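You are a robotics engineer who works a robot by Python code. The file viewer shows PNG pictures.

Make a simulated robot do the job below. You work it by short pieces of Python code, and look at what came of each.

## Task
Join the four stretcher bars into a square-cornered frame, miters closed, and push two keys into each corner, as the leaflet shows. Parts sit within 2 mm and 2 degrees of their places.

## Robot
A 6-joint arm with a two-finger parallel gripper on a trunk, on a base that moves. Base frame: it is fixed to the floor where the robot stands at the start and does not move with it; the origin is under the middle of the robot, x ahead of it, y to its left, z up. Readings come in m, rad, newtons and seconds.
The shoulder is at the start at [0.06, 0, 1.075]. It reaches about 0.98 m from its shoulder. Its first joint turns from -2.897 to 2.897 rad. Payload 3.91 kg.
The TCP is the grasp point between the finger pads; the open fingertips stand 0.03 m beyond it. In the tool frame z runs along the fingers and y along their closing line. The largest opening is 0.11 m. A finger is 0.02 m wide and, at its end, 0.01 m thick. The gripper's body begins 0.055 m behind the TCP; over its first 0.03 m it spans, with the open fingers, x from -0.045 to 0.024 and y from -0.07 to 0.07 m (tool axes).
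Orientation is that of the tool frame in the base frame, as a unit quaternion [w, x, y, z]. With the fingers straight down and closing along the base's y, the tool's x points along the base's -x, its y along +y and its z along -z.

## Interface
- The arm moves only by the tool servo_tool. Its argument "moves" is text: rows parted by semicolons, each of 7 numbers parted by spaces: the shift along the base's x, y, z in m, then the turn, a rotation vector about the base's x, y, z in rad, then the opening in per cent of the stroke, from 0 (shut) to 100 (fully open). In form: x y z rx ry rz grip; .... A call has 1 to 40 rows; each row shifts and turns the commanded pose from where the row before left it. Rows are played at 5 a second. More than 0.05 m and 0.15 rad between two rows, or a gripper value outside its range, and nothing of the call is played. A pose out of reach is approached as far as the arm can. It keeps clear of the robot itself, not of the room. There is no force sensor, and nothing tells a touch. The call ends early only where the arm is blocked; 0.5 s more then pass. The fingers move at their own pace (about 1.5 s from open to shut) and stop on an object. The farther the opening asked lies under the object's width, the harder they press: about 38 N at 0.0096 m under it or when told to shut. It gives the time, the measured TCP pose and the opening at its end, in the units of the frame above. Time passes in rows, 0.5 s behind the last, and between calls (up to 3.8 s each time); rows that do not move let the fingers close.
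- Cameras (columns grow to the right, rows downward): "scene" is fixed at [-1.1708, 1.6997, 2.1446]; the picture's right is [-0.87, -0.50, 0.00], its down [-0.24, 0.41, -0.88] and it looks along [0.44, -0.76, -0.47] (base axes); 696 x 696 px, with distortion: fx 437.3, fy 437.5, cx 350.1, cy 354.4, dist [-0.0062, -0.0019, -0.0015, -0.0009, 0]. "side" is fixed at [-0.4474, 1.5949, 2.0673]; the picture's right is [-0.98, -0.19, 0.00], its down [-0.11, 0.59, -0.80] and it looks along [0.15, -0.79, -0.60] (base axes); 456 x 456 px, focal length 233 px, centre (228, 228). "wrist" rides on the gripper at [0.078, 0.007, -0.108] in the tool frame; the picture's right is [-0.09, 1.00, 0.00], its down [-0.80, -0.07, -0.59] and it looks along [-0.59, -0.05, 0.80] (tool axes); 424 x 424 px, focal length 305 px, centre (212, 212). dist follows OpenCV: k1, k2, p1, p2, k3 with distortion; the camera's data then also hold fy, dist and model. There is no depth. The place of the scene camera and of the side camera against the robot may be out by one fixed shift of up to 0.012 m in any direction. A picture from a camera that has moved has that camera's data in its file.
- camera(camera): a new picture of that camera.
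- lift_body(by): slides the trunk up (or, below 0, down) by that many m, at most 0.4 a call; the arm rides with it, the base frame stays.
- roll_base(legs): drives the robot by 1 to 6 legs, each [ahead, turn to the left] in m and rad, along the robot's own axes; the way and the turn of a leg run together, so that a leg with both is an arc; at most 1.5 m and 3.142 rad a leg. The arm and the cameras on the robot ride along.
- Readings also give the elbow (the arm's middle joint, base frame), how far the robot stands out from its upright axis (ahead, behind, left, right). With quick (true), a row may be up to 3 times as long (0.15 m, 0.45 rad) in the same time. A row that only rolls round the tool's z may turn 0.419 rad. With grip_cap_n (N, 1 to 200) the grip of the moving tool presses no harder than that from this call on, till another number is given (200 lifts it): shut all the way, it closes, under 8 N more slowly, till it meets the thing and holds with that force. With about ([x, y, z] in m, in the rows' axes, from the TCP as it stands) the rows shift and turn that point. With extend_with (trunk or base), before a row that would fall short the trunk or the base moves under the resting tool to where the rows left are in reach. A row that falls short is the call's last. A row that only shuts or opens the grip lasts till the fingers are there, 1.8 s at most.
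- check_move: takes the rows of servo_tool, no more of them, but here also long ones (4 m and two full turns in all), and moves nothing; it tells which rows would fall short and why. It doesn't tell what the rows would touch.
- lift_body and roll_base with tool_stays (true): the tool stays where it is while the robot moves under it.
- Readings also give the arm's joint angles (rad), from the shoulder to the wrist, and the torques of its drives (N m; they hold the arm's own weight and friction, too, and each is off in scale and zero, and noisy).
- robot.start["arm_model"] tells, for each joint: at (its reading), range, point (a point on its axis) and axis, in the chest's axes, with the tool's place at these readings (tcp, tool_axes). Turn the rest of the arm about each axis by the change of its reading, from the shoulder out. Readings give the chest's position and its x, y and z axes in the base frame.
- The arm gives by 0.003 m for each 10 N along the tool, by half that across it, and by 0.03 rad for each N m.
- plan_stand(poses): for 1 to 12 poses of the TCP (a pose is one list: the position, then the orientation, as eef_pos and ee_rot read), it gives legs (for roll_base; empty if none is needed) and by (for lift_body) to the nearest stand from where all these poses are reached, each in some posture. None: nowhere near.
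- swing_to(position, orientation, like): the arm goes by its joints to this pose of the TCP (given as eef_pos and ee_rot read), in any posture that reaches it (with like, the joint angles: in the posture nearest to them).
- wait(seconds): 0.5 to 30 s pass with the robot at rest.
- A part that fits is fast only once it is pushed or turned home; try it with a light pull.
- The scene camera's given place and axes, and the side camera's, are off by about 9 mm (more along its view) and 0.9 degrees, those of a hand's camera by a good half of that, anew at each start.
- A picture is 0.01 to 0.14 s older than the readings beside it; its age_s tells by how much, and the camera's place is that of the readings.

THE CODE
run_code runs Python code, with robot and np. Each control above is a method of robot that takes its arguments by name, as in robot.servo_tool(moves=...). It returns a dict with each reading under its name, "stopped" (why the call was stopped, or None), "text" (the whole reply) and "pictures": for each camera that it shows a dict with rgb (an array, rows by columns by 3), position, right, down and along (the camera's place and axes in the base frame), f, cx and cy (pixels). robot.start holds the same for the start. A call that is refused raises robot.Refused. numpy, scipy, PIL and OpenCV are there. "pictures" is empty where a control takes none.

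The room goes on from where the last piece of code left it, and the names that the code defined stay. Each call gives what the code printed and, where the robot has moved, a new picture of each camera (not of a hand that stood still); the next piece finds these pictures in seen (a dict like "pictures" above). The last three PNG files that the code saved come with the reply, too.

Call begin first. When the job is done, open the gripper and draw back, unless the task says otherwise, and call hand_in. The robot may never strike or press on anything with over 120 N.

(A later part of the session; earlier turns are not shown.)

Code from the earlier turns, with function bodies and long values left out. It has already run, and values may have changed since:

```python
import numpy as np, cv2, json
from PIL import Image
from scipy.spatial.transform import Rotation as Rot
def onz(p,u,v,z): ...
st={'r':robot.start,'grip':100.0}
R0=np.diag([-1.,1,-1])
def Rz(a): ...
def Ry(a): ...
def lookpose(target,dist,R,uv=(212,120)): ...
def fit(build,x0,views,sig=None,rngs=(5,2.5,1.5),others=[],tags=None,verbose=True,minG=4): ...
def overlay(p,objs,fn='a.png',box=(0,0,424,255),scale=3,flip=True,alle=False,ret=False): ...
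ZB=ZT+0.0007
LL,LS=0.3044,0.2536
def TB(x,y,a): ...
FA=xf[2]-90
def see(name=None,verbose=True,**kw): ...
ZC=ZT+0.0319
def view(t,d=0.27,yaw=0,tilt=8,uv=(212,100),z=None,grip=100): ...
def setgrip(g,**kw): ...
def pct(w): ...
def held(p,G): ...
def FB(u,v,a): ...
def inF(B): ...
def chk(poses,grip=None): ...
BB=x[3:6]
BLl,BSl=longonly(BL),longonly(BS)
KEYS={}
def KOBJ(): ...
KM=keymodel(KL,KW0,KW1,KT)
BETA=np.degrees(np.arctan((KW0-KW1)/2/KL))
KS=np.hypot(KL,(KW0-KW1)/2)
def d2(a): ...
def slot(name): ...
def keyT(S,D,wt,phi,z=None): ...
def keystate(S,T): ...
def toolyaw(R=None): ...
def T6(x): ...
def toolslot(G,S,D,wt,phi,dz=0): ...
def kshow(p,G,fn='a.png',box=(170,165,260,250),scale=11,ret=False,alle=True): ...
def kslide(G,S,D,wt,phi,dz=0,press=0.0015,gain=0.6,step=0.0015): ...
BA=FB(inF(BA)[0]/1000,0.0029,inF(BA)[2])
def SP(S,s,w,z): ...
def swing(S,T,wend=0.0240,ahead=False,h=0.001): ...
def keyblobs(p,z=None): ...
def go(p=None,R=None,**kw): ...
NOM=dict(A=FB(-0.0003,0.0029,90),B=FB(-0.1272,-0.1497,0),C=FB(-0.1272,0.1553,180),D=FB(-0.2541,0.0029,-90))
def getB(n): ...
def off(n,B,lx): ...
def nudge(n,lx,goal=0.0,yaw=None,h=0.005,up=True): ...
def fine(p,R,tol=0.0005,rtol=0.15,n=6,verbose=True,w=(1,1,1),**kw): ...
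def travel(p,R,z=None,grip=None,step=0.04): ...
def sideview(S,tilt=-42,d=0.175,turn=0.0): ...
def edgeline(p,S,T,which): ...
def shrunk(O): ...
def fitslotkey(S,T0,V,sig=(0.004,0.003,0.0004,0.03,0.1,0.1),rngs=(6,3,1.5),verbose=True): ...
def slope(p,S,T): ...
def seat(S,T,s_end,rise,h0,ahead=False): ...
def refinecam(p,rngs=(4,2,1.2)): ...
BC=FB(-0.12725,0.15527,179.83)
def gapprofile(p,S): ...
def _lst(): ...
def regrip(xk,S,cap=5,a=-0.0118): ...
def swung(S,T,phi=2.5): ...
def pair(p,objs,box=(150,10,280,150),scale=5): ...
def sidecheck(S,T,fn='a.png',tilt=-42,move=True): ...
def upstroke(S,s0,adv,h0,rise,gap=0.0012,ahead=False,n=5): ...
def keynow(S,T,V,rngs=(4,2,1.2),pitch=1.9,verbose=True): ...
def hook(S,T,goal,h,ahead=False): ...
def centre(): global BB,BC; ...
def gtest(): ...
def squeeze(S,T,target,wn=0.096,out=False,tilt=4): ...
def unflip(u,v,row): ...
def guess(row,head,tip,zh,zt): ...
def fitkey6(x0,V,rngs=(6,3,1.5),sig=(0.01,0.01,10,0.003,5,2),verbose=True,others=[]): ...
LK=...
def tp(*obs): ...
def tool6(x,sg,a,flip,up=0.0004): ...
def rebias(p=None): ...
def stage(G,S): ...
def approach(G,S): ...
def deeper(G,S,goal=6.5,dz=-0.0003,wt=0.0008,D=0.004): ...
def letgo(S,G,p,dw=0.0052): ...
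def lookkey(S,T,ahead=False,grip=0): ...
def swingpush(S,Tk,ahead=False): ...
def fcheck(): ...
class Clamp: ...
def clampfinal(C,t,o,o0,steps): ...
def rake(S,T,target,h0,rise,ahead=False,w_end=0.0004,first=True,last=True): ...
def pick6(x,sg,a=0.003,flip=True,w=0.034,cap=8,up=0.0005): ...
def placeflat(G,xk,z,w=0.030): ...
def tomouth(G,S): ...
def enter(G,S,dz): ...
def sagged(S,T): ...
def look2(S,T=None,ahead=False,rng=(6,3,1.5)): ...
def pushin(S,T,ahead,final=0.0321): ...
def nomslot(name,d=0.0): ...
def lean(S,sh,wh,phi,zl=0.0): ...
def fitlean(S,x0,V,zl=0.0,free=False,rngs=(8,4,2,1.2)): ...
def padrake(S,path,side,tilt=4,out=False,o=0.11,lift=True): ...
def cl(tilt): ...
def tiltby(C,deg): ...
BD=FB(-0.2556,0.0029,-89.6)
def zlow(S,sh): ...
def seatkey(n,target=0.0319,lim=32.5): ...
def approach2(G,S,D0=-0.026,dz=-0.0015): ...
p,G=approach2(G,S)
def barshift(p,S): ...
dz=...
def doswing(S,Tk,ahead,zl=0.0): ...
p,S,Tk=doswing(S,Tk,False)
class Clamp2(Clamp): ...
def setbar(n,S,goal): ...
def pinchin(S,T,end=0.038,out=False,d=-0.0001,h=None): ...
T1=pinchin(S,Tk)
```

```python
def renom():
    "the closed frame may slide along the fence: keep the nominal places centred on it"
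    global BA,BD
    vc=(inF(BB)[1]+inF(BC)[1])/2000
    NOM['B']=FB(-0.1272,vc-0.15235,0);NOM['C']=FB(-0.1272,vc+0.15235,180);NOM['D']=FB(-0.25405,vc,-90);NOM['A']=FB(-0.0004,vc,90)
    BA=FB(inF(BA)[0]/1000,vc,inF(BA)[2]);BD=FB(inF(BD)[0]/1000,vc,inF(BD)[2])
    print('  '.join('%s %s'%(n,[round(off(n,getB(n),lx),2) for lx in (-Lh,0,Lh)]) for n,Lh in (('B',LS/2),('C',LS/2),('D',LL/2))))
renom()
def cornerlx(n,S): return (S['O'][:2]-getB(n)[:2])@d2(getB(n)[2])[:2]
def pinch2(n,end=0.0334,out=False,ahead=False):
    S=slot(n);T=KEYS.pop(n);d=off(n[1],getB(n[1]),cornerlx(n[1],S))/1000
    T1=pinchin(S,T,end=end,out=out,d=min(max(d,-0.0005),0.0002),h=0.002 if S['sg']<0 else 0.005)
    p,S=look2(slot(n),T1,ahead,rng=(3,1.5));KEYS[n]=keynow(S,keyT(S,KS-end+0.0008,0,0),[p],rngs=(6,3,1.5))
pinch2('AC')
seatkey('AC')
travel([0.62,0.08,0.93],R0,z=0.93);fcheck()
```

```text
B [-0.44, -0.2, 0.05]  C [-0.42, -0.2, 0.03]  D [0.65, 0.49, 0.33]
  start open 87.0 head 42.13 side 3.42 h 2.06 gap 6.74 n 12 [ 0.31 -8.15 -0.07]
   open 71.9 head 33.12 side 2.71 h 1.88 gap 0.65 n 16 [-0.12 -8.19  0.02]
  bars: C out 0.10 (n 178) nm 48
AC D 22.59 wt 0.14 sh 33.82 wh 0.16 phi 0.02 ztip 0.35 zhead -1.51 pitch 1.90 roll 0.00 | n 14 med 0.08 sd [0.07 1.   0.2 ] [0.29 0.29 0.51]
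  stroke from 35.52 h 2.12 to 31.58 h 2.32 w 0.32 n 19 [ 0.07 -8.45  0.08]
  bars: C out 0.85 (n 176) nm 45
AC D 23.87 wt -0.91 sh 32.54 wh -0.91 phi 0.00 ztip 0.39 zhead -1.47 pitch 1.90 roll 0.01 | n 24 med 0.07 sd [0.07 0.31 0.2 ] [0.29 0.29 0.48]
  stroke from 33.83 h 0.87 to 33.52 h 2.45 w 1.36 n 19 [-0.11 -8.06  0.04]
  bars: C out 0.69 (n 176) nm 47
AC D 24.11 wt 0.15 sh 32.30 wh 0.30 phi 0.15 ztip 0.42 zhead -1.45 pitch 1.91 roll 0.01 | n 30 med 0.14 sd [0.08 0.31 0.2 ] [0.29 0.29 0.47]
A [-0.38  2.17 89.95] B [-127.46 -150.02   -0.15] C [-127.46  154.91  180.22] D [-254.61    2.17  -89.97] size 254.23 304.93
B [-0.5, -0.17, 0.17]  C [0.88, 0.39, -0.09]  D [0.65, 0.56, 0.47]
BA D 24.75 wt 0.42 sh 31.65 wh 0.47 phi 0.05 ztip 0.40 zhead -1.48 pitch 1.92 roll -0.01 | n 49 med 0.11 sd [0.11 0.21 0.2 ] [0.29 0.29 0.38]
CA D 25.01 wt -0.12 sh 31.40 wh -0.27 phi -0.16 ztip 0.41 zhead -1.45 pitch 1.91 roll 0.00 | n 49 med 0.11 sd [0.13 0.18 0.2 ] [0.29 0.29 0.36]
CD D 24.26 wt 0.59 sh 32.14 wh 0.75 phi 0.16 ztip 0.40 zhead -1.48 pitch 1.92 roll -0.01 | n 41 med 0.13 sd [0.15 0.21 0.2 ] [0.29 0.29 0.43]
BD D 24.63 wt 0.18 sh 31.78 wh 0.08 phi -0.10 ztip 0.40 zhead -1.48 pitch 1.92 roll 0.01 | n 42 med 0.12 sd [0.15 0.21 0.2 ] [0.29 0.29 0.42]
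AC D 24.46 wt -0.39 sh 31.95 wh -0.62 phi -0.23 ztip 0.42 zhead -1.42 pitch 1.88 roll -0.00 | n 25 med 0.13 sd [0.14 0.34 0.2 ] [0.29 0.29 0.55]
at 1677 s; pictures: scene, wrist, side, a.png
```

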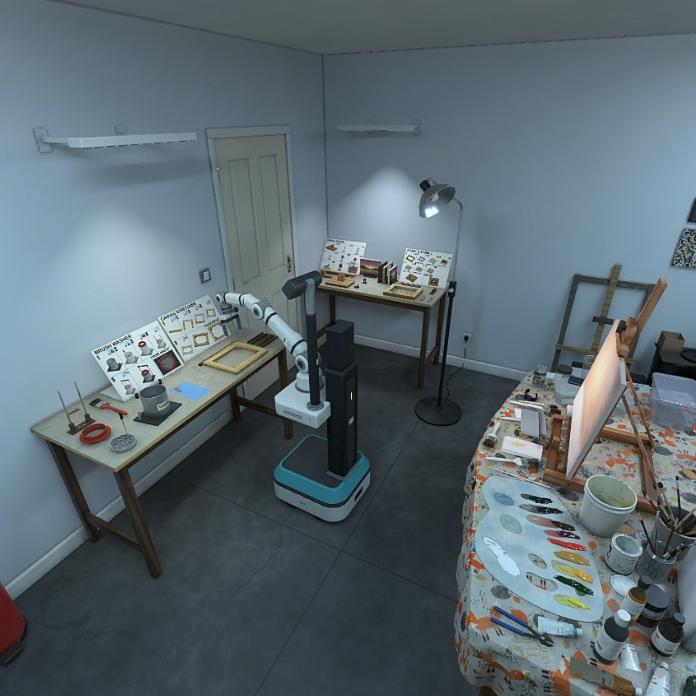

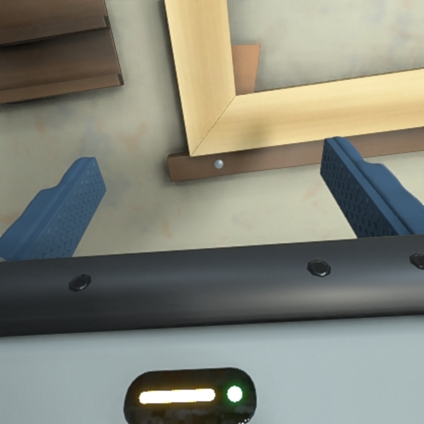

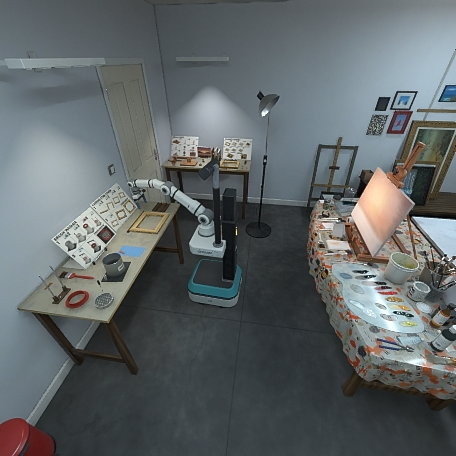

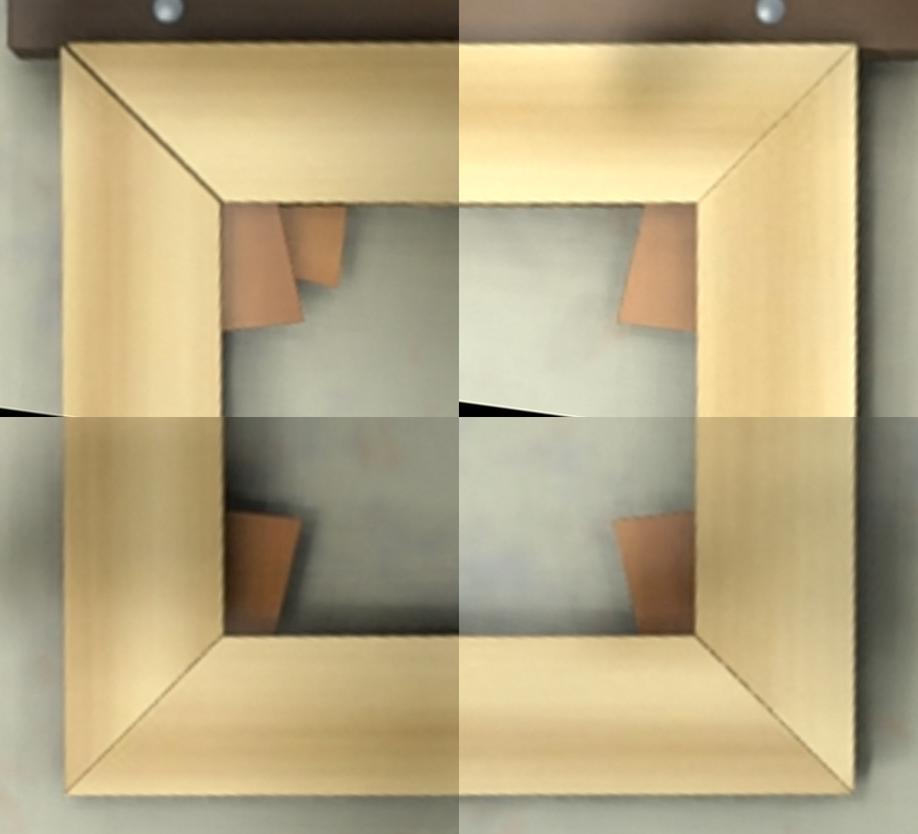

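```python
travel([0.60,-0.25,0.95],R0,z=0.95)
v=view((0.60,-0.325),0.22,tilt=8,yaw=10,z=ZB);print(v['nm'])
xd=LK['d'].copy();xd[3]=ZB+0.0029;xd[4]=12.4;xd[5]=0
xd=fitkey6(xd,[v],sig=(0.01,0.01,10,0.0001,0.1,0.1));assert np.abs(xd-LK['d'])[:2].max()<0.003
p,G=pick6(xd,-1,a=0.0115,up=0.0006)
im1=overlay(p,[(KM,held(p,G))],box=(130,20,300,200),scale=2.4445,ret=True);im1.save('a.png')
assert np.median(np.abs(fit.e))<0.3 and 0.018<st['r']['opening']<0.022
S=slot('DB')
p,G=stage(G,S)
Image.fromarray(np.hstack([np.array(im1)[:440],kshow(p,G,box=(160,140,270,250),scale=4,ret=True)])).save('a.png')
t,R=toolslot(G,S,-0.025,0.002,15);t2,R2=toolslot(G,S,0.009,0.001,15);print(t,toolyaw(R))
chk([(t+[0,0,0.055],R),(t,R),(t2,R2)])
```

```text
0
key [ 0.6308 -0.3445] yaw 177.1 zhead 2.93 ztip 14.96 pitch 12.4 roll 0.0 n 80 med 0.19 sd [0.12 0.1  0.18 0.1  0.1  0.1 ]
key [ 0.6311 -0.3437] yaw 176.8 zhead 2.97 ztip 15.01 pitch 12.4 roll 0.0 n 102 med 0.08 sd [0.08 0.07 0.12 0.18 0.28 0.3 ]
nm 0
fine 3 err mm [ 0.55 -0.16 -0.61] deg [ 0.15  0.17 -0.13] n 0 open 0.0343
key [ 0.6311 -0.3434] yaw 177.3 zhead 2.95 ztip 15.11 pitch 12.5 roll 0.0 n 87 med 0.09 sd [0.12 0.1  0.15 0.18 0.59 0.49]
open 0.0201 tips above plane 0.01
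  in hand: shift mm [ 0.03 -0.21 -0.41] roll,pitch,yaw [ 0.06 -0.5   0.15] n 91 med 0.21 sd [0.16 0.1  0.26] [0.54 0.65 0.16]
fine 1 err mm [ 0.51 -0.32  0.29] deg [ 0.21 -0.03  0.15] n 22 open 0.0201
fit [  0.72581   0.19479 -87.12204] n 100 med|e| 0.21 sd [0.00008 0.0001  0.14156]
staged [ 11.29 186.48 -89.88]
fit [  0.72576   0.19458 -87.04925] n 59 med|e| 0.16 sd [0.0001  0.00021 0.2269 ]
fine 7 err mm [-0.66  0.48 -0.13] deg [-0.03 -0.22  0.17] n 59 open 0.0323
fit [  0.72533   0.19421 -85.45627] n 51 med|e| 0.17 sd [0.00011 0.0002  0.26321]
open 0.0205 height error -0.47 n 61 [0.04 0.07 0.08] moved [-0.46 -0.35  1.59]
  in hand: shift mm [-0.24  0.02 -0.  ] roll,pitch,yaw [ 0.04 -0.81 -0.2 ] n 46 med 0.07 sd [0.47 0.1  0.27] [0.56 0.27 0.22]
[ 0.5386 -0.0244  0.8513] -103.45920033187824
every row is in reach
at 1719 s; pictures: scene, wrist, side, a.png
```

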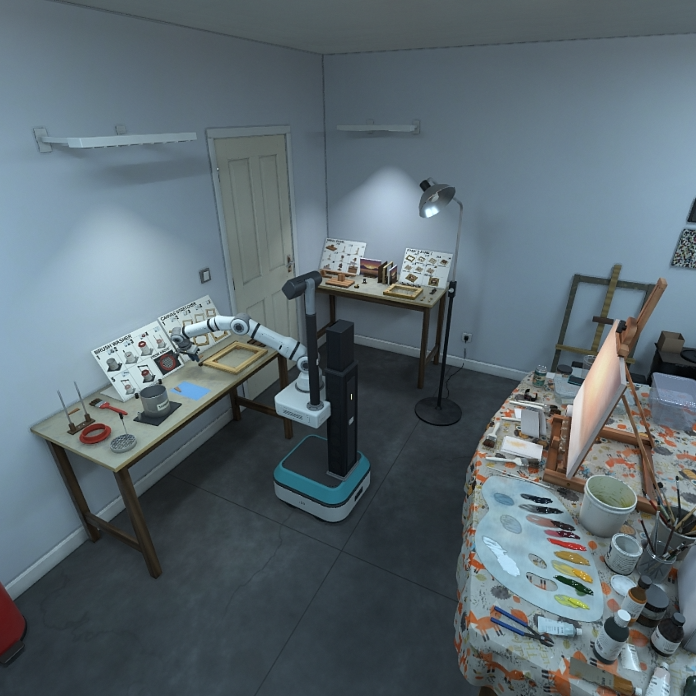

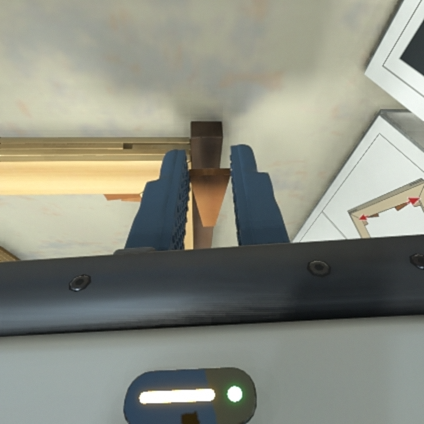

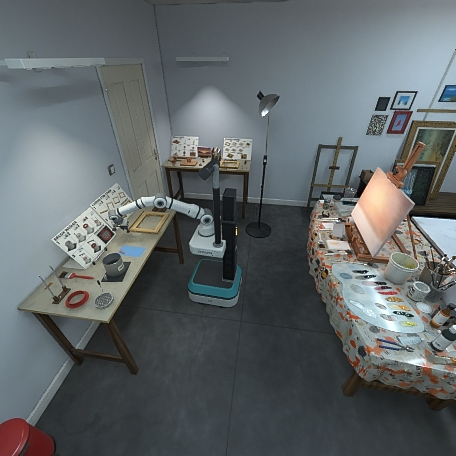

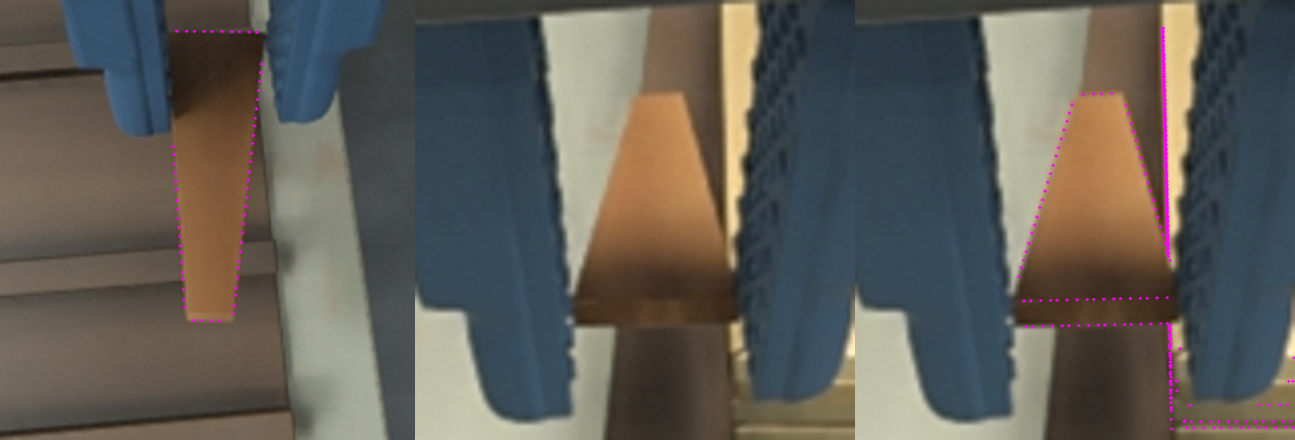

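```python
def tomouth2(G,S,low):
    p,G=approach2(G,S,dz=low)
    for D in (-0.024,-0.021):
        p,ks=kslide(G,S,D,0.0016,14.8,dz=low,press=0.0016,step=0.002)
    assert abs(ks['ztip']-low*1000)<0.8
    for D in (-0.015,-0.009):
        p,ks=kslide(G,S,D,0.0014,14.8,dz=low,press=0.0016,step=0.002)
    dz=-0.0002
    for D in (-0.0068,-0.0055,-0.0047):
        p,ks=kslide(G,S,D,0.0012,14.8,dz=dz,press=0.0016);b0=barshift(p,S)
        if D>-0.006: dz-=0.4*(ks['ztip']+0.05)/1000
    for i in range(3):
        if abs(ks['ztip'])<0.3: break
        p,ks=kslide(G,S,-0.0045+0.0002*i,0.0012,14.8,dz=dz,press=0.0016);dz-=0.4*(ks['ztip']+0.05)/1000
    print('   bar',b0)
    for D in (-0.002,0.0005):
        p,ks=kslide(G,S,D,0.0011,14.8,dz=dz,press=0.0016);dz-=0.4*(ks['ztip']+0.05)/1000;b=barshift(p,S);print('   bar',b)
        if b and b0 and b[0]-b0[0]>0.9: print('BUMP');break
    kshow(p,G,box=(170,180,260,250),scale=7)
    return p,G,dz
p,G,dz=tomouth2(G,S,-0.0016)
```

```text
fine 2 err mm [-0.63 -0.91  0.14] deg [ 0.15 -0.21 -0.06] n 57 open 0.0205
  in hand: shift mm [-0.19  0.01 -0.03] roll,pitch,yaw [-0.02  0.15  0.22] n 44 med 0.10 sd [0.48 0.14 0.28] [0.57 0.28 0.27]
fine 4 err mm [ 1.04 -0.05 -0.23] deg [-0.3   0.01  0.07] n 47 open 0.0205
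  in hand: shift mm [ 0.31 -0.08  0.01] roll,pitch,yaw [-0.12 -0.17 -0.04] n 54 med 0.06 sd [0.42 0.1  0.27] [0.54 0.25 0.23]
D -25.48 wt 2.87 sh 79.99 wh 17.45 phi 14.97 ztip 0.55 zhead 1.81 pitch -1.29 roll -0.39
aim D -24.0: D -23.85 wt 1.21 sh 78.33 wh 15.90 phi 15.09 ztip -1.07 zhead 0.23 pitch -1.33 roll -0.43 | tips 0.22 n 44 rot [-0.37  0.07 -0.29]
aim D -21.0: D -21.31 wt 2.19 sh 75.89 wh 16.41 phi 14.61 ztip -1.82 zhead 0.23 pitch -2.10 roll -0.55 | tips 0.35 n 46 rot [ 0.39 -0.07  0.19]
aim D -15.0: D -14.75 wt 1.68 sh 69.35 wh 15.83 phi 14.53 ztip -1.98 zhead -0.02 pitch -2.01 roll -0.47 | tips 0.08 n 44 rot [ 0.28 -0.12  0.26]
aim D -9.0: D -9.21 wt 2.04 sh 63.81 wh 16.27 phi 14.61 ztip -1.43 zhead 0.04 pitch -1.50 roll -0.41 | tips 0.06 n 40 rot [-0.22 -0.01  0.19]
aim D -6.8: D -6.54 wt 0.71 sh 61.10 wh 15.15 phi 14.82 ztip -0.26 zhead 0.18 pitch -0.45 roll -0.42 | tips 0.02 n 37 rot [ 0.06  0.03 -0.02]
aim D -5.5: D -6.18 wt 0.52 sh 60.74 wh 14.96 phi 14.83 ztip -0.22 zhead 0.21 pitch -0.43 roll -0.40 | tips 0.04 n 36 rot [ 0.04  0.02 -0.03]
aim D -4.7: D -5.04 wt 1.11 sh 59.58 wh 15.62 phi 14.90 ztip -0.10 zhead 0.39 pitch -0.50 roll -0.41 | tips 0.24 n 38 rot [ 0.17 -0.01 -0.1 ]
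   bar (np.float64(0.34), 62)
aim D -2.0: D -2.99 wt 1.20 sh 57.52 wh 15.75 phi 14.94 ztip -0.17 zhead 0.34 pitch -0.52 roll -0.39 | tips 0.19 n 37 rot [ 0.19 -0.04 -0.14]
   bar (np.float64(0.34), 68)
aim D 0.5: D -0.18 wt 1.34 sh 54.71 wh 15.92 phi 14.97 ztip 0.44 zhead 0.39 pitch 0.05 roll -0.32 | tips 0.15 n 38 rot [-0.32  0.07 -0.17]
   bar (np.float64(0.6), 79)
at 1734 s; pictures: scene, wrist, side, a.png
```

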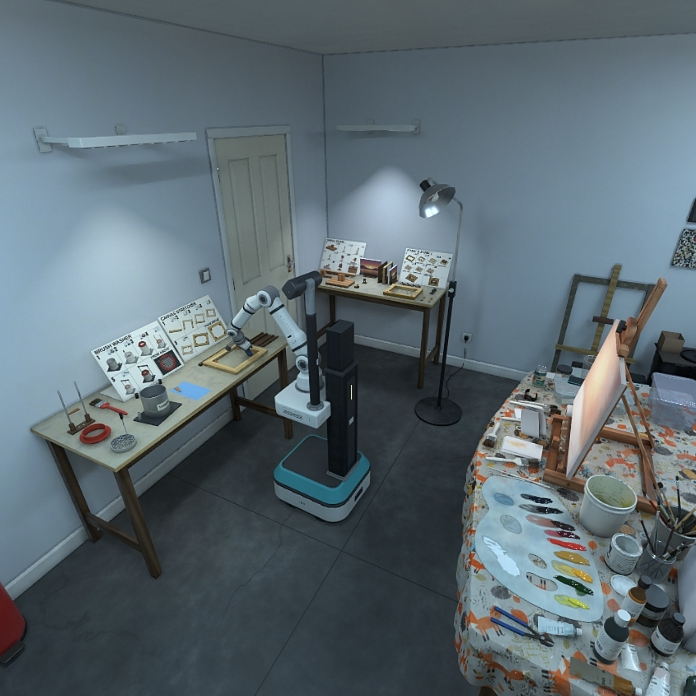

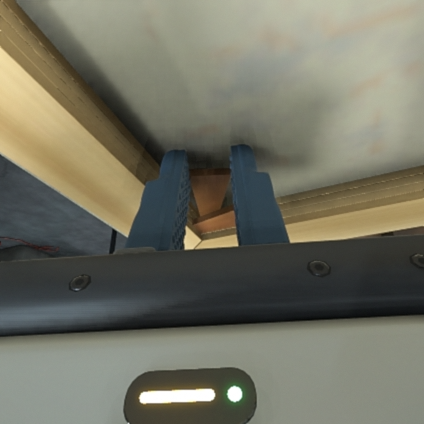

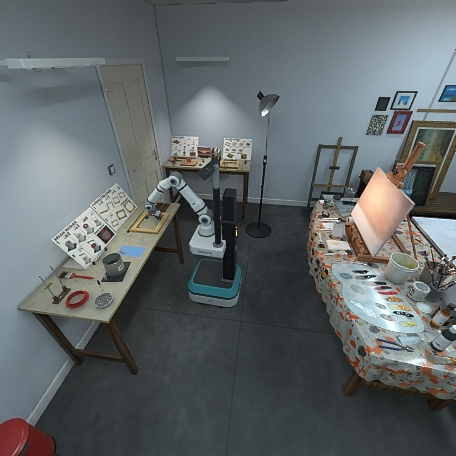

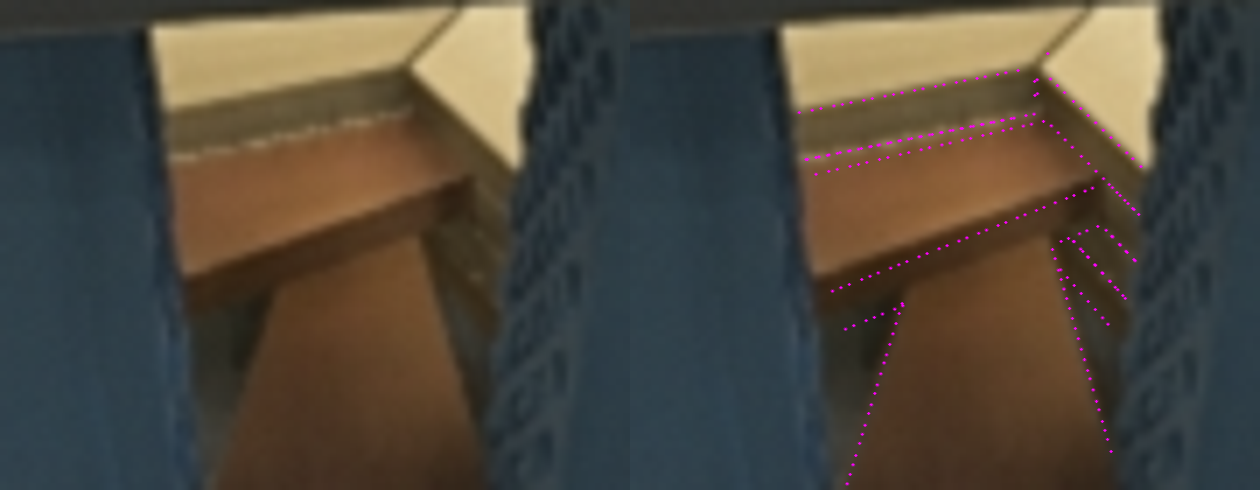

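```python
p=deeper(G,S,goal=6.6,dz=dz-0.0003,wt=0.0008,D=0.003);b=barshift(p,S);print('bar',b)
assert b[0]<2.0
p,Tk=letgo(S,G,p)
p,S,Tk=doswing(S,Tk,False)
pair(p,[(KM,Tk)],box=(140,0,290,160),scale=4)
```

```text
aim D 3.0: D 2.81 wt 0.45 sh 51.71 wh 15.02 phi 14.97 ztip -0.34 zhead 0.22 pitch -0.57 roll -0.37 | tips 0.08 n 36 rot [-0.17  0.03 -0.17]
aim D 6.0: D 5.28 wt 0.78 sh 49.23 wh 15.37 phi 14.99 ztip -0.49 zhead 0.13 pitch -0.63 roll -0.33 | tips 0.00 n 36 rot [-0.13 -0.03 -0.19]
aim D 7.4: D 7.35 wt 1.26 sh 47.30 wh 15.33 phi 14.43 ztip -0.62 zhead 0.08 pitch -0.72 roll -0.40 | tips -0.03 n 35 rot [-0.02  0.01  0.37]
bar (np.float64(0.88), 88)
open 0.0251 0.6 s
DB D 6.35 wt 1.45 sh 47.92 wh 16.09 phi 15.10 ztip -0.17 zhead -5.19 pitch 5.14 roll -0.01 | n 45 med 0.09 sd [0.93 0.26 0.38] [0.87 1.26 0.37]
  bars: D out 0.49 (n 111) B out 1.13 (n 178) nm 0
DB D 4.01 wt 2.26 sh 50.40 wh 16.40 phi 14.57 ztip 0.03 zhead -4.80 pitch 4.94 roll 1.92 zl -0.00 | n 43 med 0.08
fine 4 err mm [-0.47  0.2  -0.83] deg [ 0.21 -0.1  -0.13] n 58 open 0.0
swing end err w -0.30 z 0.89
  bars: D out 0.34 (n 112) B out 2.17 (n 178) nm 0
DB D 5.26 wt 1.73 sh 50.93 wh 2.98 phi 1.28 ztip 0.06 zhead -5.01 pitch 5.20 roll 0.73 zl -0.00 | n 48 med 0.06
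at 1755 s; pictures: scene, wrist, side, a.png
```

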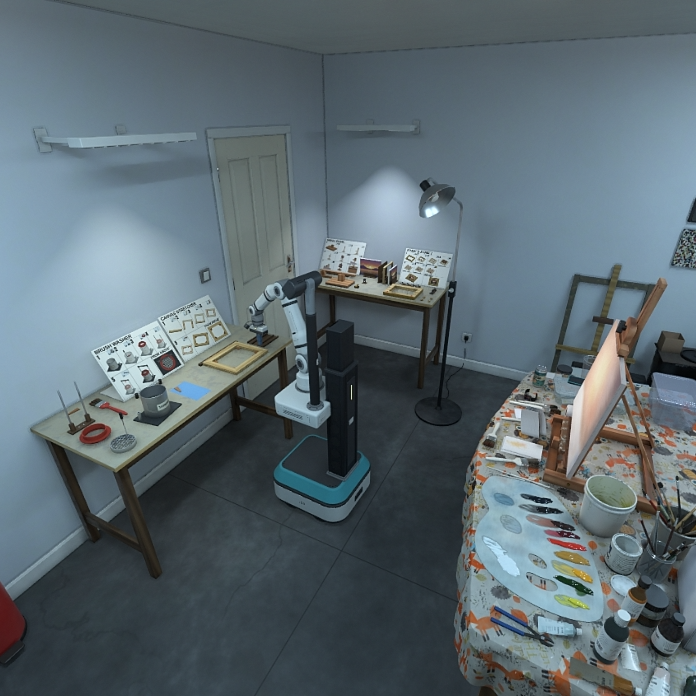

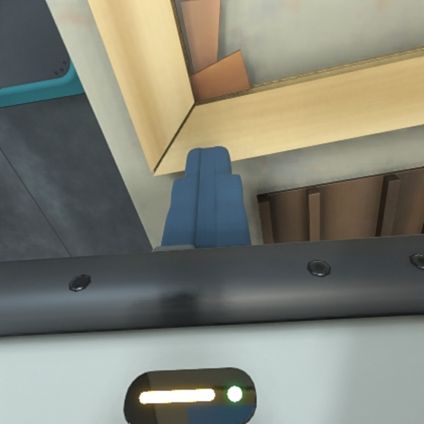

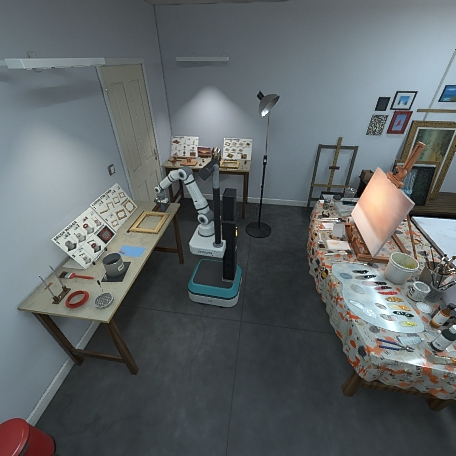

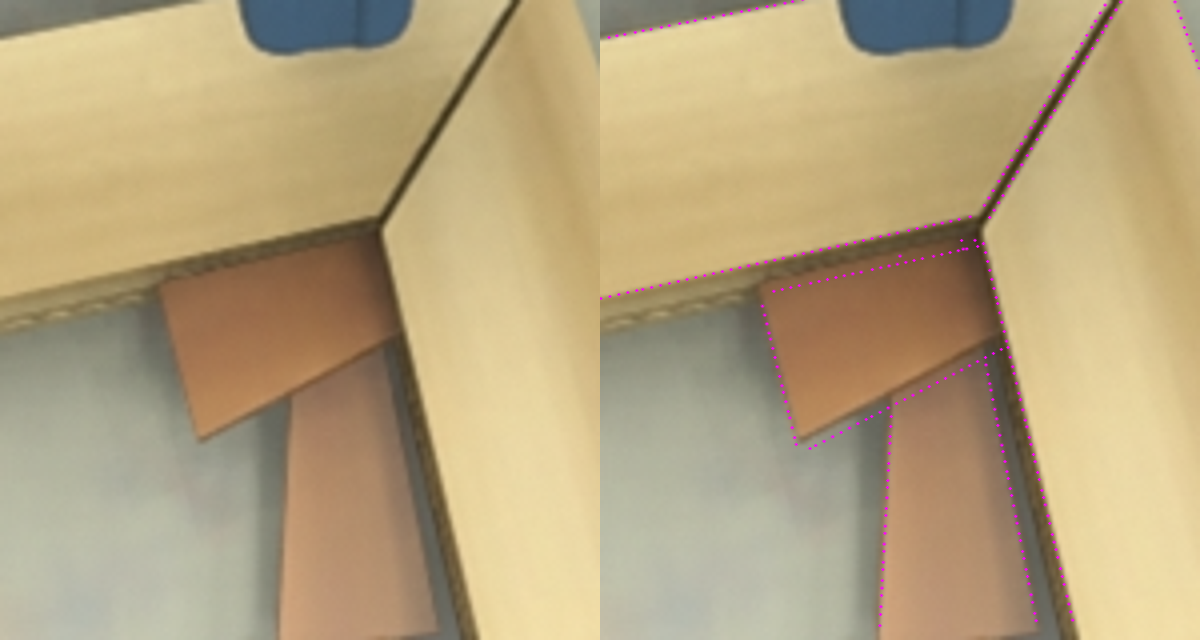

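```python
def look2(S,T=None,ahead=False,rng=(6,3,1.5)):
    "look at the corner from above (camera on the robot's side); refit how far the two bars stand out there"
    c=SP(S,0.016,0.012,ZB+0.01);R=Rz(FA)@Ry(8)@R0;t=lookpose(c,0.2,R,(212,82))
    travel(t,R,z=ZC+0.04);go(hold=1,quiet=True);p=see(verbose=False);rebias(p);msg=''
    for n in S['name']:
        if n=='A': continue
        B=getB(n).copy();L=LL if n=='D' else LS;M=BLl if n=='D' else BSl;lx=(S['O'][:2]-B[:2])@d2(B[2])[:2];piv=-np.sign(lx)*L/2
        def mk(x):
            a=np.degrees(x[0]/(lx-piv));return np.r_[B[:2]+piv*(d2(B[2])-d2(B[2]+a))[:2],B[2]+a]
        try: x=fit(lambda x:[(M,TB(*mk(x)))],np.zeros(1),[p],sig=[0.003],rngs=rng,verbose=False,others=KOBJ()+([(KM,T)] if T else []))
        except Exception as e: msg+=' %s nofit'%n;continue
        if len(fit.e)>15: globals()['B'+n]=mk(x)
        msg+=' %s out %.2f (n %d)'%(n,off(n,getB(n),lx),len(fit.e))
    S=slot(S['name']);o=S['name'][::-1]
    if o in KEYS:
        Tn=KEYS.pop(o);KEYS['_']=T if T else Tn
        try: Tn=keynow(slot(o),Tn,[p],rngs=(4,2,1.2),verbose=False);msg+=' | %s %.2f'%(o,keystate(slot(o),Tn)['sh'])
        except Exception as e: pass
        del KEYS['_'];KEYS[o]=Tn
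    print('  bars:'+msg,'nm',p['nm']);return p,S
p,S=look2(S,Tk,rng=(4,2,1.2));Tk=fitlean(S,[0.0505,0.003,1.5],[p])
pair(p,[(KM,Tk)],box=(130,10,300,150),scale=4)
```

```text
bars: D out 0.59 (n 96) B out 1.46 (n 136) | BD 32.20 nm 74
DB D 8.05 wt 0.33 sh 48.12 wh 0.29 phi -0.04 ztip 0.36 zhead -5.03 pitch 5.52 roll 0.65 zl -0.00 | n 38 med 0.08
at 1759 s; pictures: scene, wrist, side, a.png
```

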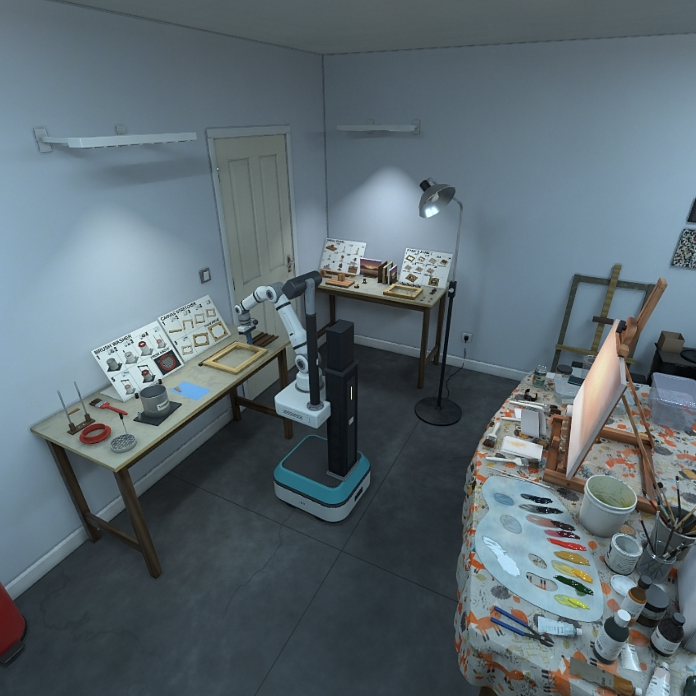

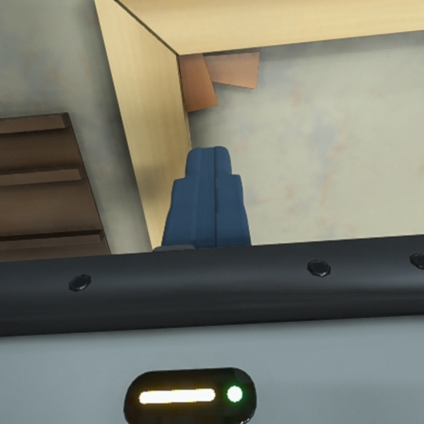

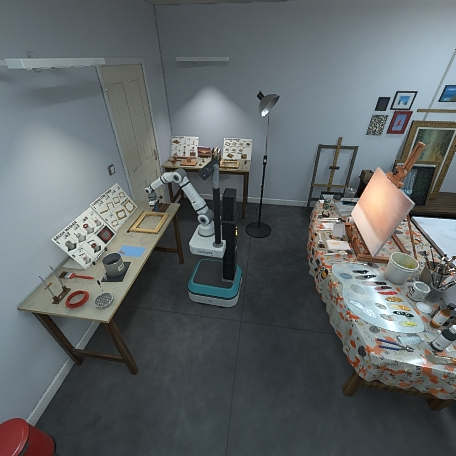

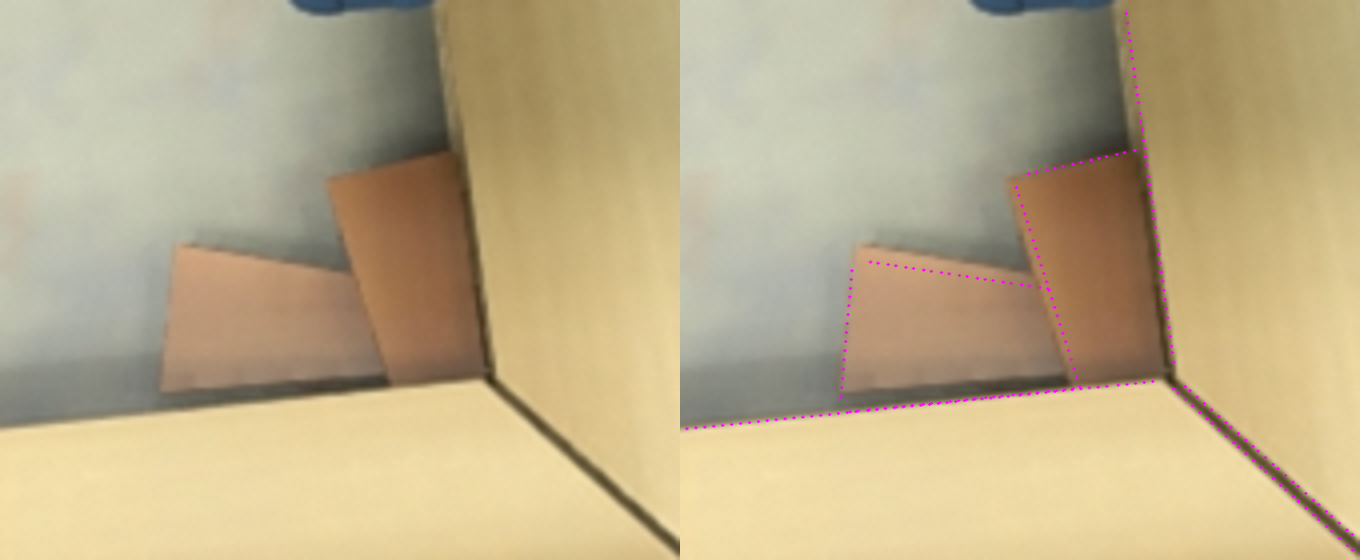

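```python
Tk=lean(S,0.0483,0.003,1.8)
T1=pinchin(S,Tk,out=True,d=-0.0003)
p,S=look2(slot('DB'),T1,rng=(4,2,1.2));Tk=keynow(S,keyT(S,KS-0.0375,0,0),[p],rngs=(6,3,1.5));KEYS['DB']=Tk
pair(p,[],box=(130,10,300,150),scale=3)
sh=keystate(S,Tk)['sh'];assert 35<sh<39.5 and np.median(np.abs(fit.e))<0.3
pinch2('DB',end=0.0330,out=True)
travel([0.58,-0.08,0.93],R0,z=0.93);fcheck()
```

```text
start open 95.6 head 49.79 side 4.44 h 1.73 gap 7.60 n 0 [ 0.03 -7.17  0.03]
   open 82.0 head 42.72 side 5.01 h 1.98 gap 1.09 n 0 [-0.34 -6.79  0.  ]
   open 76.2 head 36.40 side 4.42 h 1.16 gap 1.65 n 0 [-0.07 -7.09 -0.01]
  bars: D out 2.36 (n 96) B out -0.24 (n 175) | BD 32.61 nm 51
DB D 18.61 wt 0.45 sh 37.80 wh 0.07 phi -0.39 ztip 0.32 zhead -1.50 pitch 1.86 roll 0.00 | n 42 med 0.15 sd [0.12 0.25 0.2 ] [0.29 0.28 0.4 ]
  start open 88.2 head 41.81 side 3.33 h 3.47 gap 8.17 n 0 [-0.31 -7.4   0.12]
   open 71.3 head 33.25 side 2.35 h 1.48 gap -0.17 n 0 [-0.26 -7.    0.02]
  bars: D out 2.41 (n 97) B out 0.02 (n 158) | BD 32.65 nm 51
DB D 23.96 wt 0.44 sh 32.45 wh 0.04 phi -0.41 ztip 0.39 zhead -1.46 pitch 1.90 roll -0.01 | n 35 med 0.12 sd [0.15 0.28 0.2 ] [0.29 0.28 0.47]
A [-0.46  2.17 89.91] B [-127.5  -150.38   -0.06] C [-127.49  154.95  180.22] D [-255.53    2.16  -90.31] size 255.07 305.33
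B [0.06, 0.19, 0.33]  C [0.92, 0.43, -0.05]  D [0.66, 1.48, 2.29]
BA D 24.77 wt -0.00 sh 31.64 wh 0.12 phi 0.12 ztip 0.39 zhead -1.49 pitch 1.92 roll -0.00 | n 48 med 0.14 sd [0.12 0.19 0.2 ] [0.29 0.29 0.39]
CA D 24.99 wt -0.15 sh 31.42 wh -0.20 phi -0.05 ztip 0.41 zhead -1.47 pitch 1.91 roll 0.00 | n 49 med 0.14 sd [0.13 0.18 0.2 ] [0.29 0.29 0.36]
CD D 24.24 wt 0.52 sh 32.17 wh 0.78 phi 0.27 ztip 0.39 zhead -1.50 pitch 1.93 roll -0.02 | n 41 med 0.18 sd [0.15 0.22 0.2 ] [0.29 0.29 0.44]
AC D 24.46 wt -0.46 sh 31.95 wh -0.59 phi -0.13 ztip 0.41 zhead -1.43 pitch 1.89 roll -0.00 | n 25 med 0.12 sd [0.13 0.33 0.2 ] [0.29 0.29 0.54]
BD D 23.74 wt 0.06 sh 32.67 wh 0.06 phi 0.00 ztip 0.38 zhead -1.48 pitch 1.91 roll -0.00 | n 43 med 0.10 sd [0.16 0.19 0.2 ] [0.29 0.28 0.39]
DB D 24.06 wt 0.84 sh 32.35 wh 0.73 phi -0.11 ztip 0.40 zhead -1.45 pitch 1.90 roll 0.00 | n 25 med 0.14 sd [0.22 0.34 0.2 ] [0.29 0.29 0.56]
at 1788 s; pictures: scene, wrist, side, a.png
```

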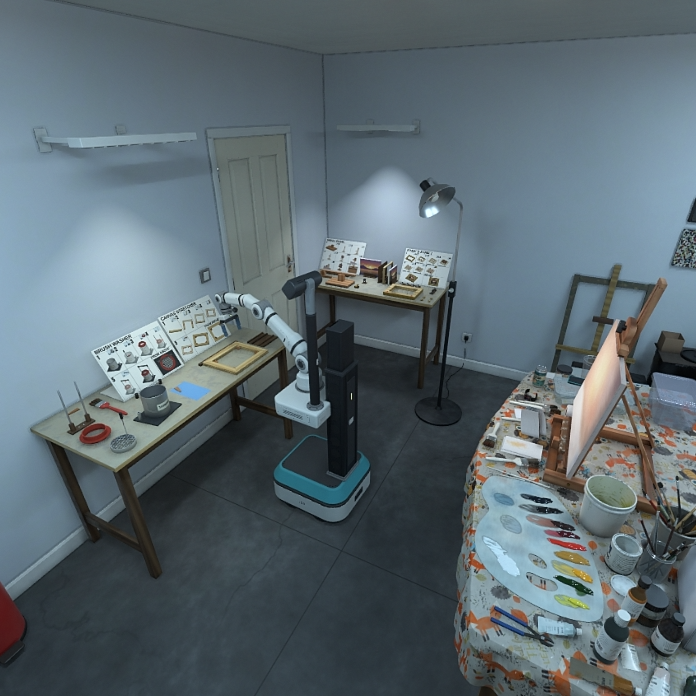

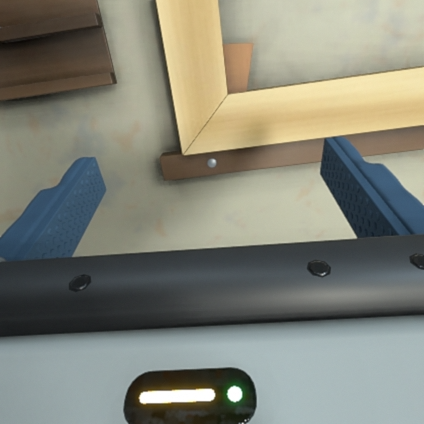

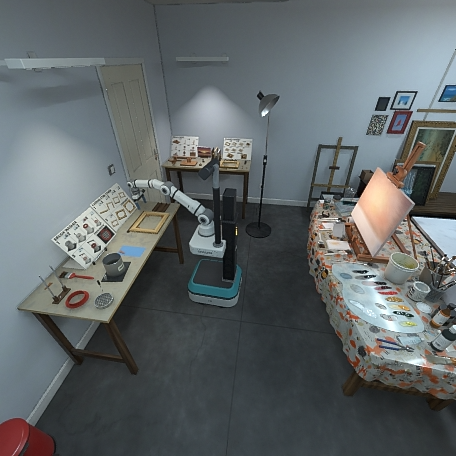

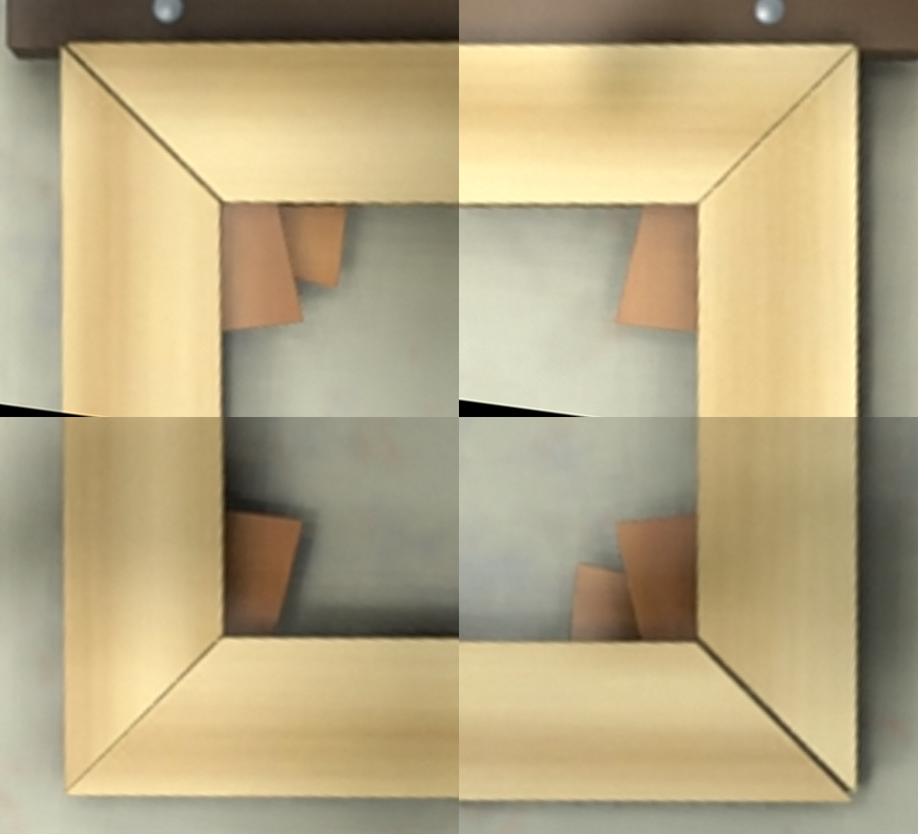

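```python
st['tight']=False
nudge('D',0.095,goal=0.1)
fcheck();imf=Image.open('a.png').resize((612,556))
travel([0.60,0.36,0.95],R0,z=0.95)
v7=[view((0.63,0.42),0.22,tilt=8,yaw=20,z=ZB),view((0.63,0.42),0.22,tilt=0,yaw=70,z=ZB)]
for v in v7: print(v['nm'],[(b.round(4),int(n)) for b,n in keyblobs(v)])
Image.fromarray(np.hstack([np.array(imf)[:510],np.array(overlay(v7[0],[],scale=2,ret=True))])).save('a.png')
```

```text
nudge D steps 5 finger 0.20 out at lx -0.46, ends 0.55 -0.70
A [-0.45  2.17 89.93] B [-128.   -150.45   -0.08] C [-127.99  154.98  180.17] D [-254.01    2.18  -89.74] size 253.56 305.43
B [0.09, 0.26, 0.44]  C [0.84, 0.46, 0.09]  D [0.66, -0.04, -0.74]
BA D 24.41 wt 0.14 sh 31.99 wh 0.28 phi 0.14 ztip 0.37 zhead -1.52 pitch 1.94 roll -0.02 | n 50 med 0.24 sd [0.19 0.19 0.2 ] [0.29 0.29 0.39]
CA D 25.05 wt -0.17 sh 31.36 wh -0.19 phi -0.02 ztip 0.40 zhead -1.48 pitch 1.92 roll 0.00 | n 49 med 0.15 sd [0.13 0.18 0.2 ] [0.29 0.28 0.36]
CD D 24.04 wt 0.68 sh 32.37 wh 0.93 phi 0.25 ztip 0.38 zhead -1.48 pitch 1.91 roll -0.00 | n 36 med 0.06 sd [0.14 0.2  0.2 ] [0.29 0.29 0.42]
AC D 24.50 wt -0.49 sh 31.91 wh -0.55 phi -0.07 ztip 0.42 zhead -1.43 pitch 1.89 roll -0.00 | n 25 med 0.13 sd [0.13 0.34 0.2 ] [0.29 0.29 0.55]
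BD D 24.53 wt 0.24 sh 31.88 wh 0.11 phi -0.13 ztip 0.40 zhead -1.42 pitch 1.86 roll -0.01 | n 42 med 0.15 sd [0.15 0.21 0.2 ] [0.29 0.29 0.42]
DB D 23.33 wt 0.67 sh 33.08 wh 0.73 phi 0.06 ztip 0.37 zhead -1.50 pitch 1.91 roll -0.01 | n 25 med 0.12 sd [0.19 0.34 0.2 ] [0.29 0.29 0.56]
0 [(array([0.6354, 0.4187, 0.823 ]), 1554)]
0 [(array([0.6364, 0.418 , 0.823 ]), 1478)]
at 1815 s; pictures: scene, wrist, side, a.png
```

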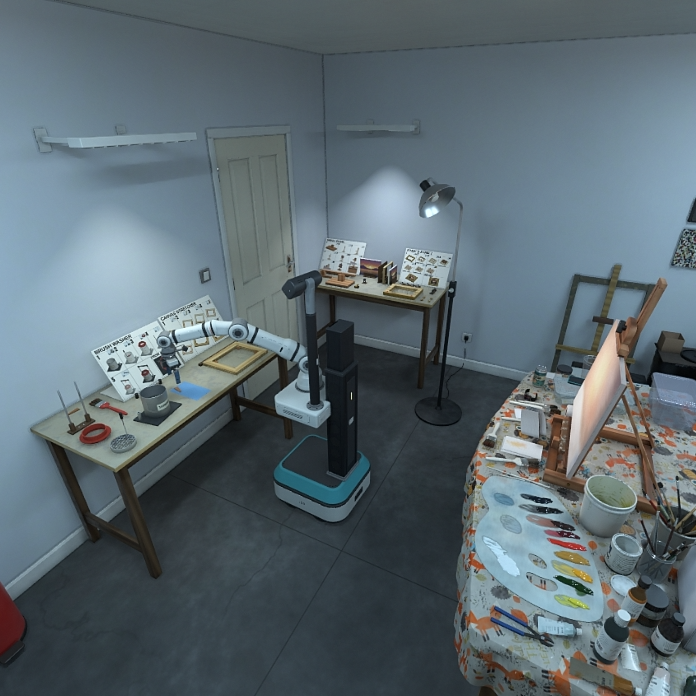

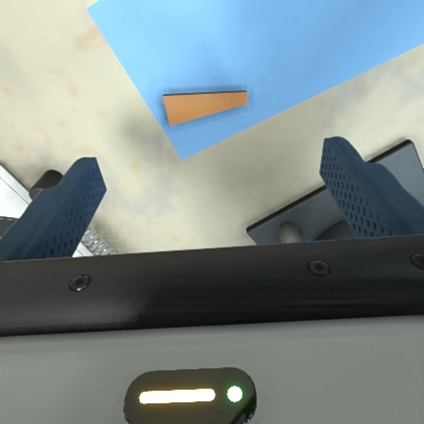

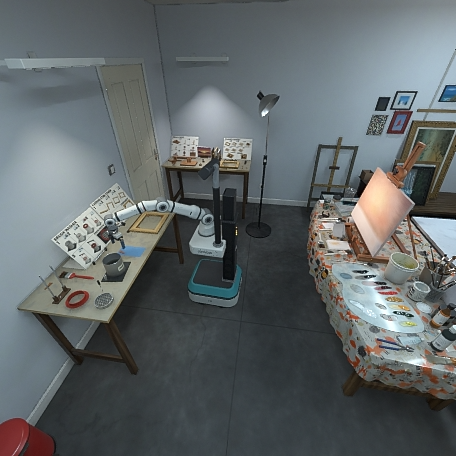

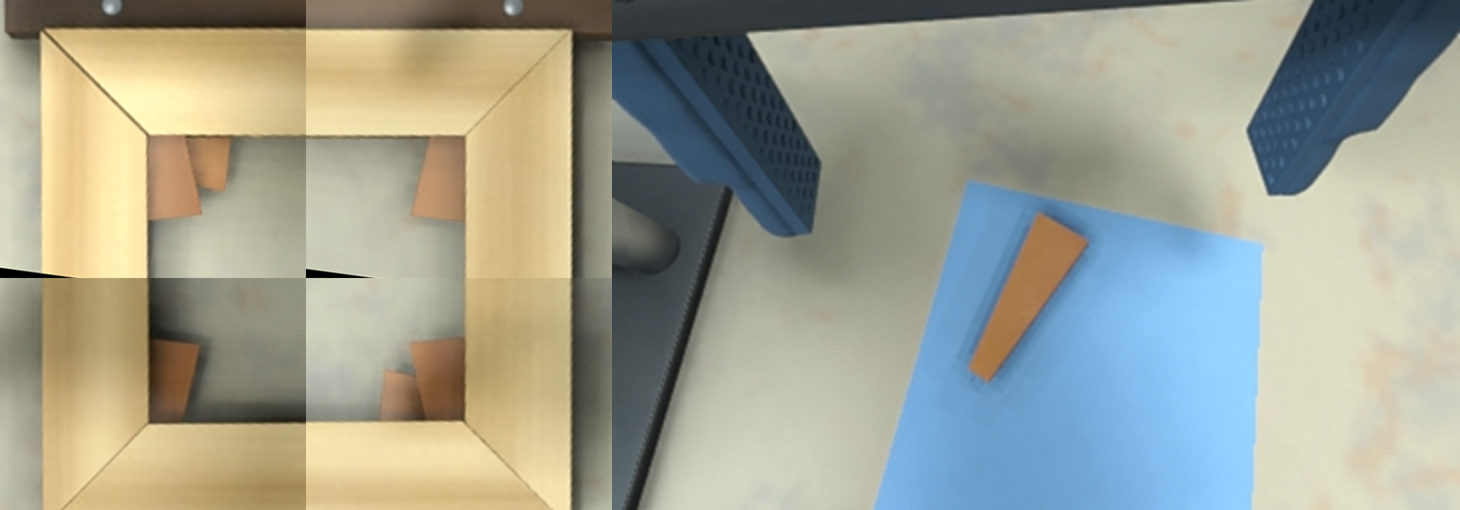

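```python
c=v7[1]['cam'];H=onz(c,166,110,ZB+0.004);Tt=onz(c,247,98,ZB+0.004);d=Tt-H
x7=np.array([H[0],H[1],np.degrees(np.arctan2(d[1],d[0])),ZB,0,0])
x7=fitkey6(x7,v7,sig=(0.01,0.01,10,0.002,0.1,0.1))
for v in v7: fitkey6(x7,[v],sig=(0.01,0.01,10,0.002,0.1,0.1))
x7[3]=ZB+0.0003
p,G=pick6(x7,-1,a=0.003,up=0.0006)
im1=overlay(p,[(KM,held(p,G))],box=(130,20,300,200),scale=2.4445,ret=True);im1.save('a.png')
assert np.median(np.abs(fit.e))<0.3 and 0.018<st['r']['opening']<0.022
```

```text
Traceback (most recent call last):
  File "code155", line 4, in <module>
    x7=fitkey6(x7,v7,sig=(0.01,0.01,10,0.002,0.1,0.1))
  File "code110", line 7, in fitkey6
    x=fit(lambda x:[(KM,T6(x))],x0,V,sig=sig,rngs=rngs,verbose=False,others=others)
  File "code20", line 90, in fit
    w=np.concatenate([r[:,6] for _,_,r in D]);c=max(0.3,rng*0.2)
ValueError: need at least one array to concatenate
at 1815 s; pictures: none, as the robot has not moved
```

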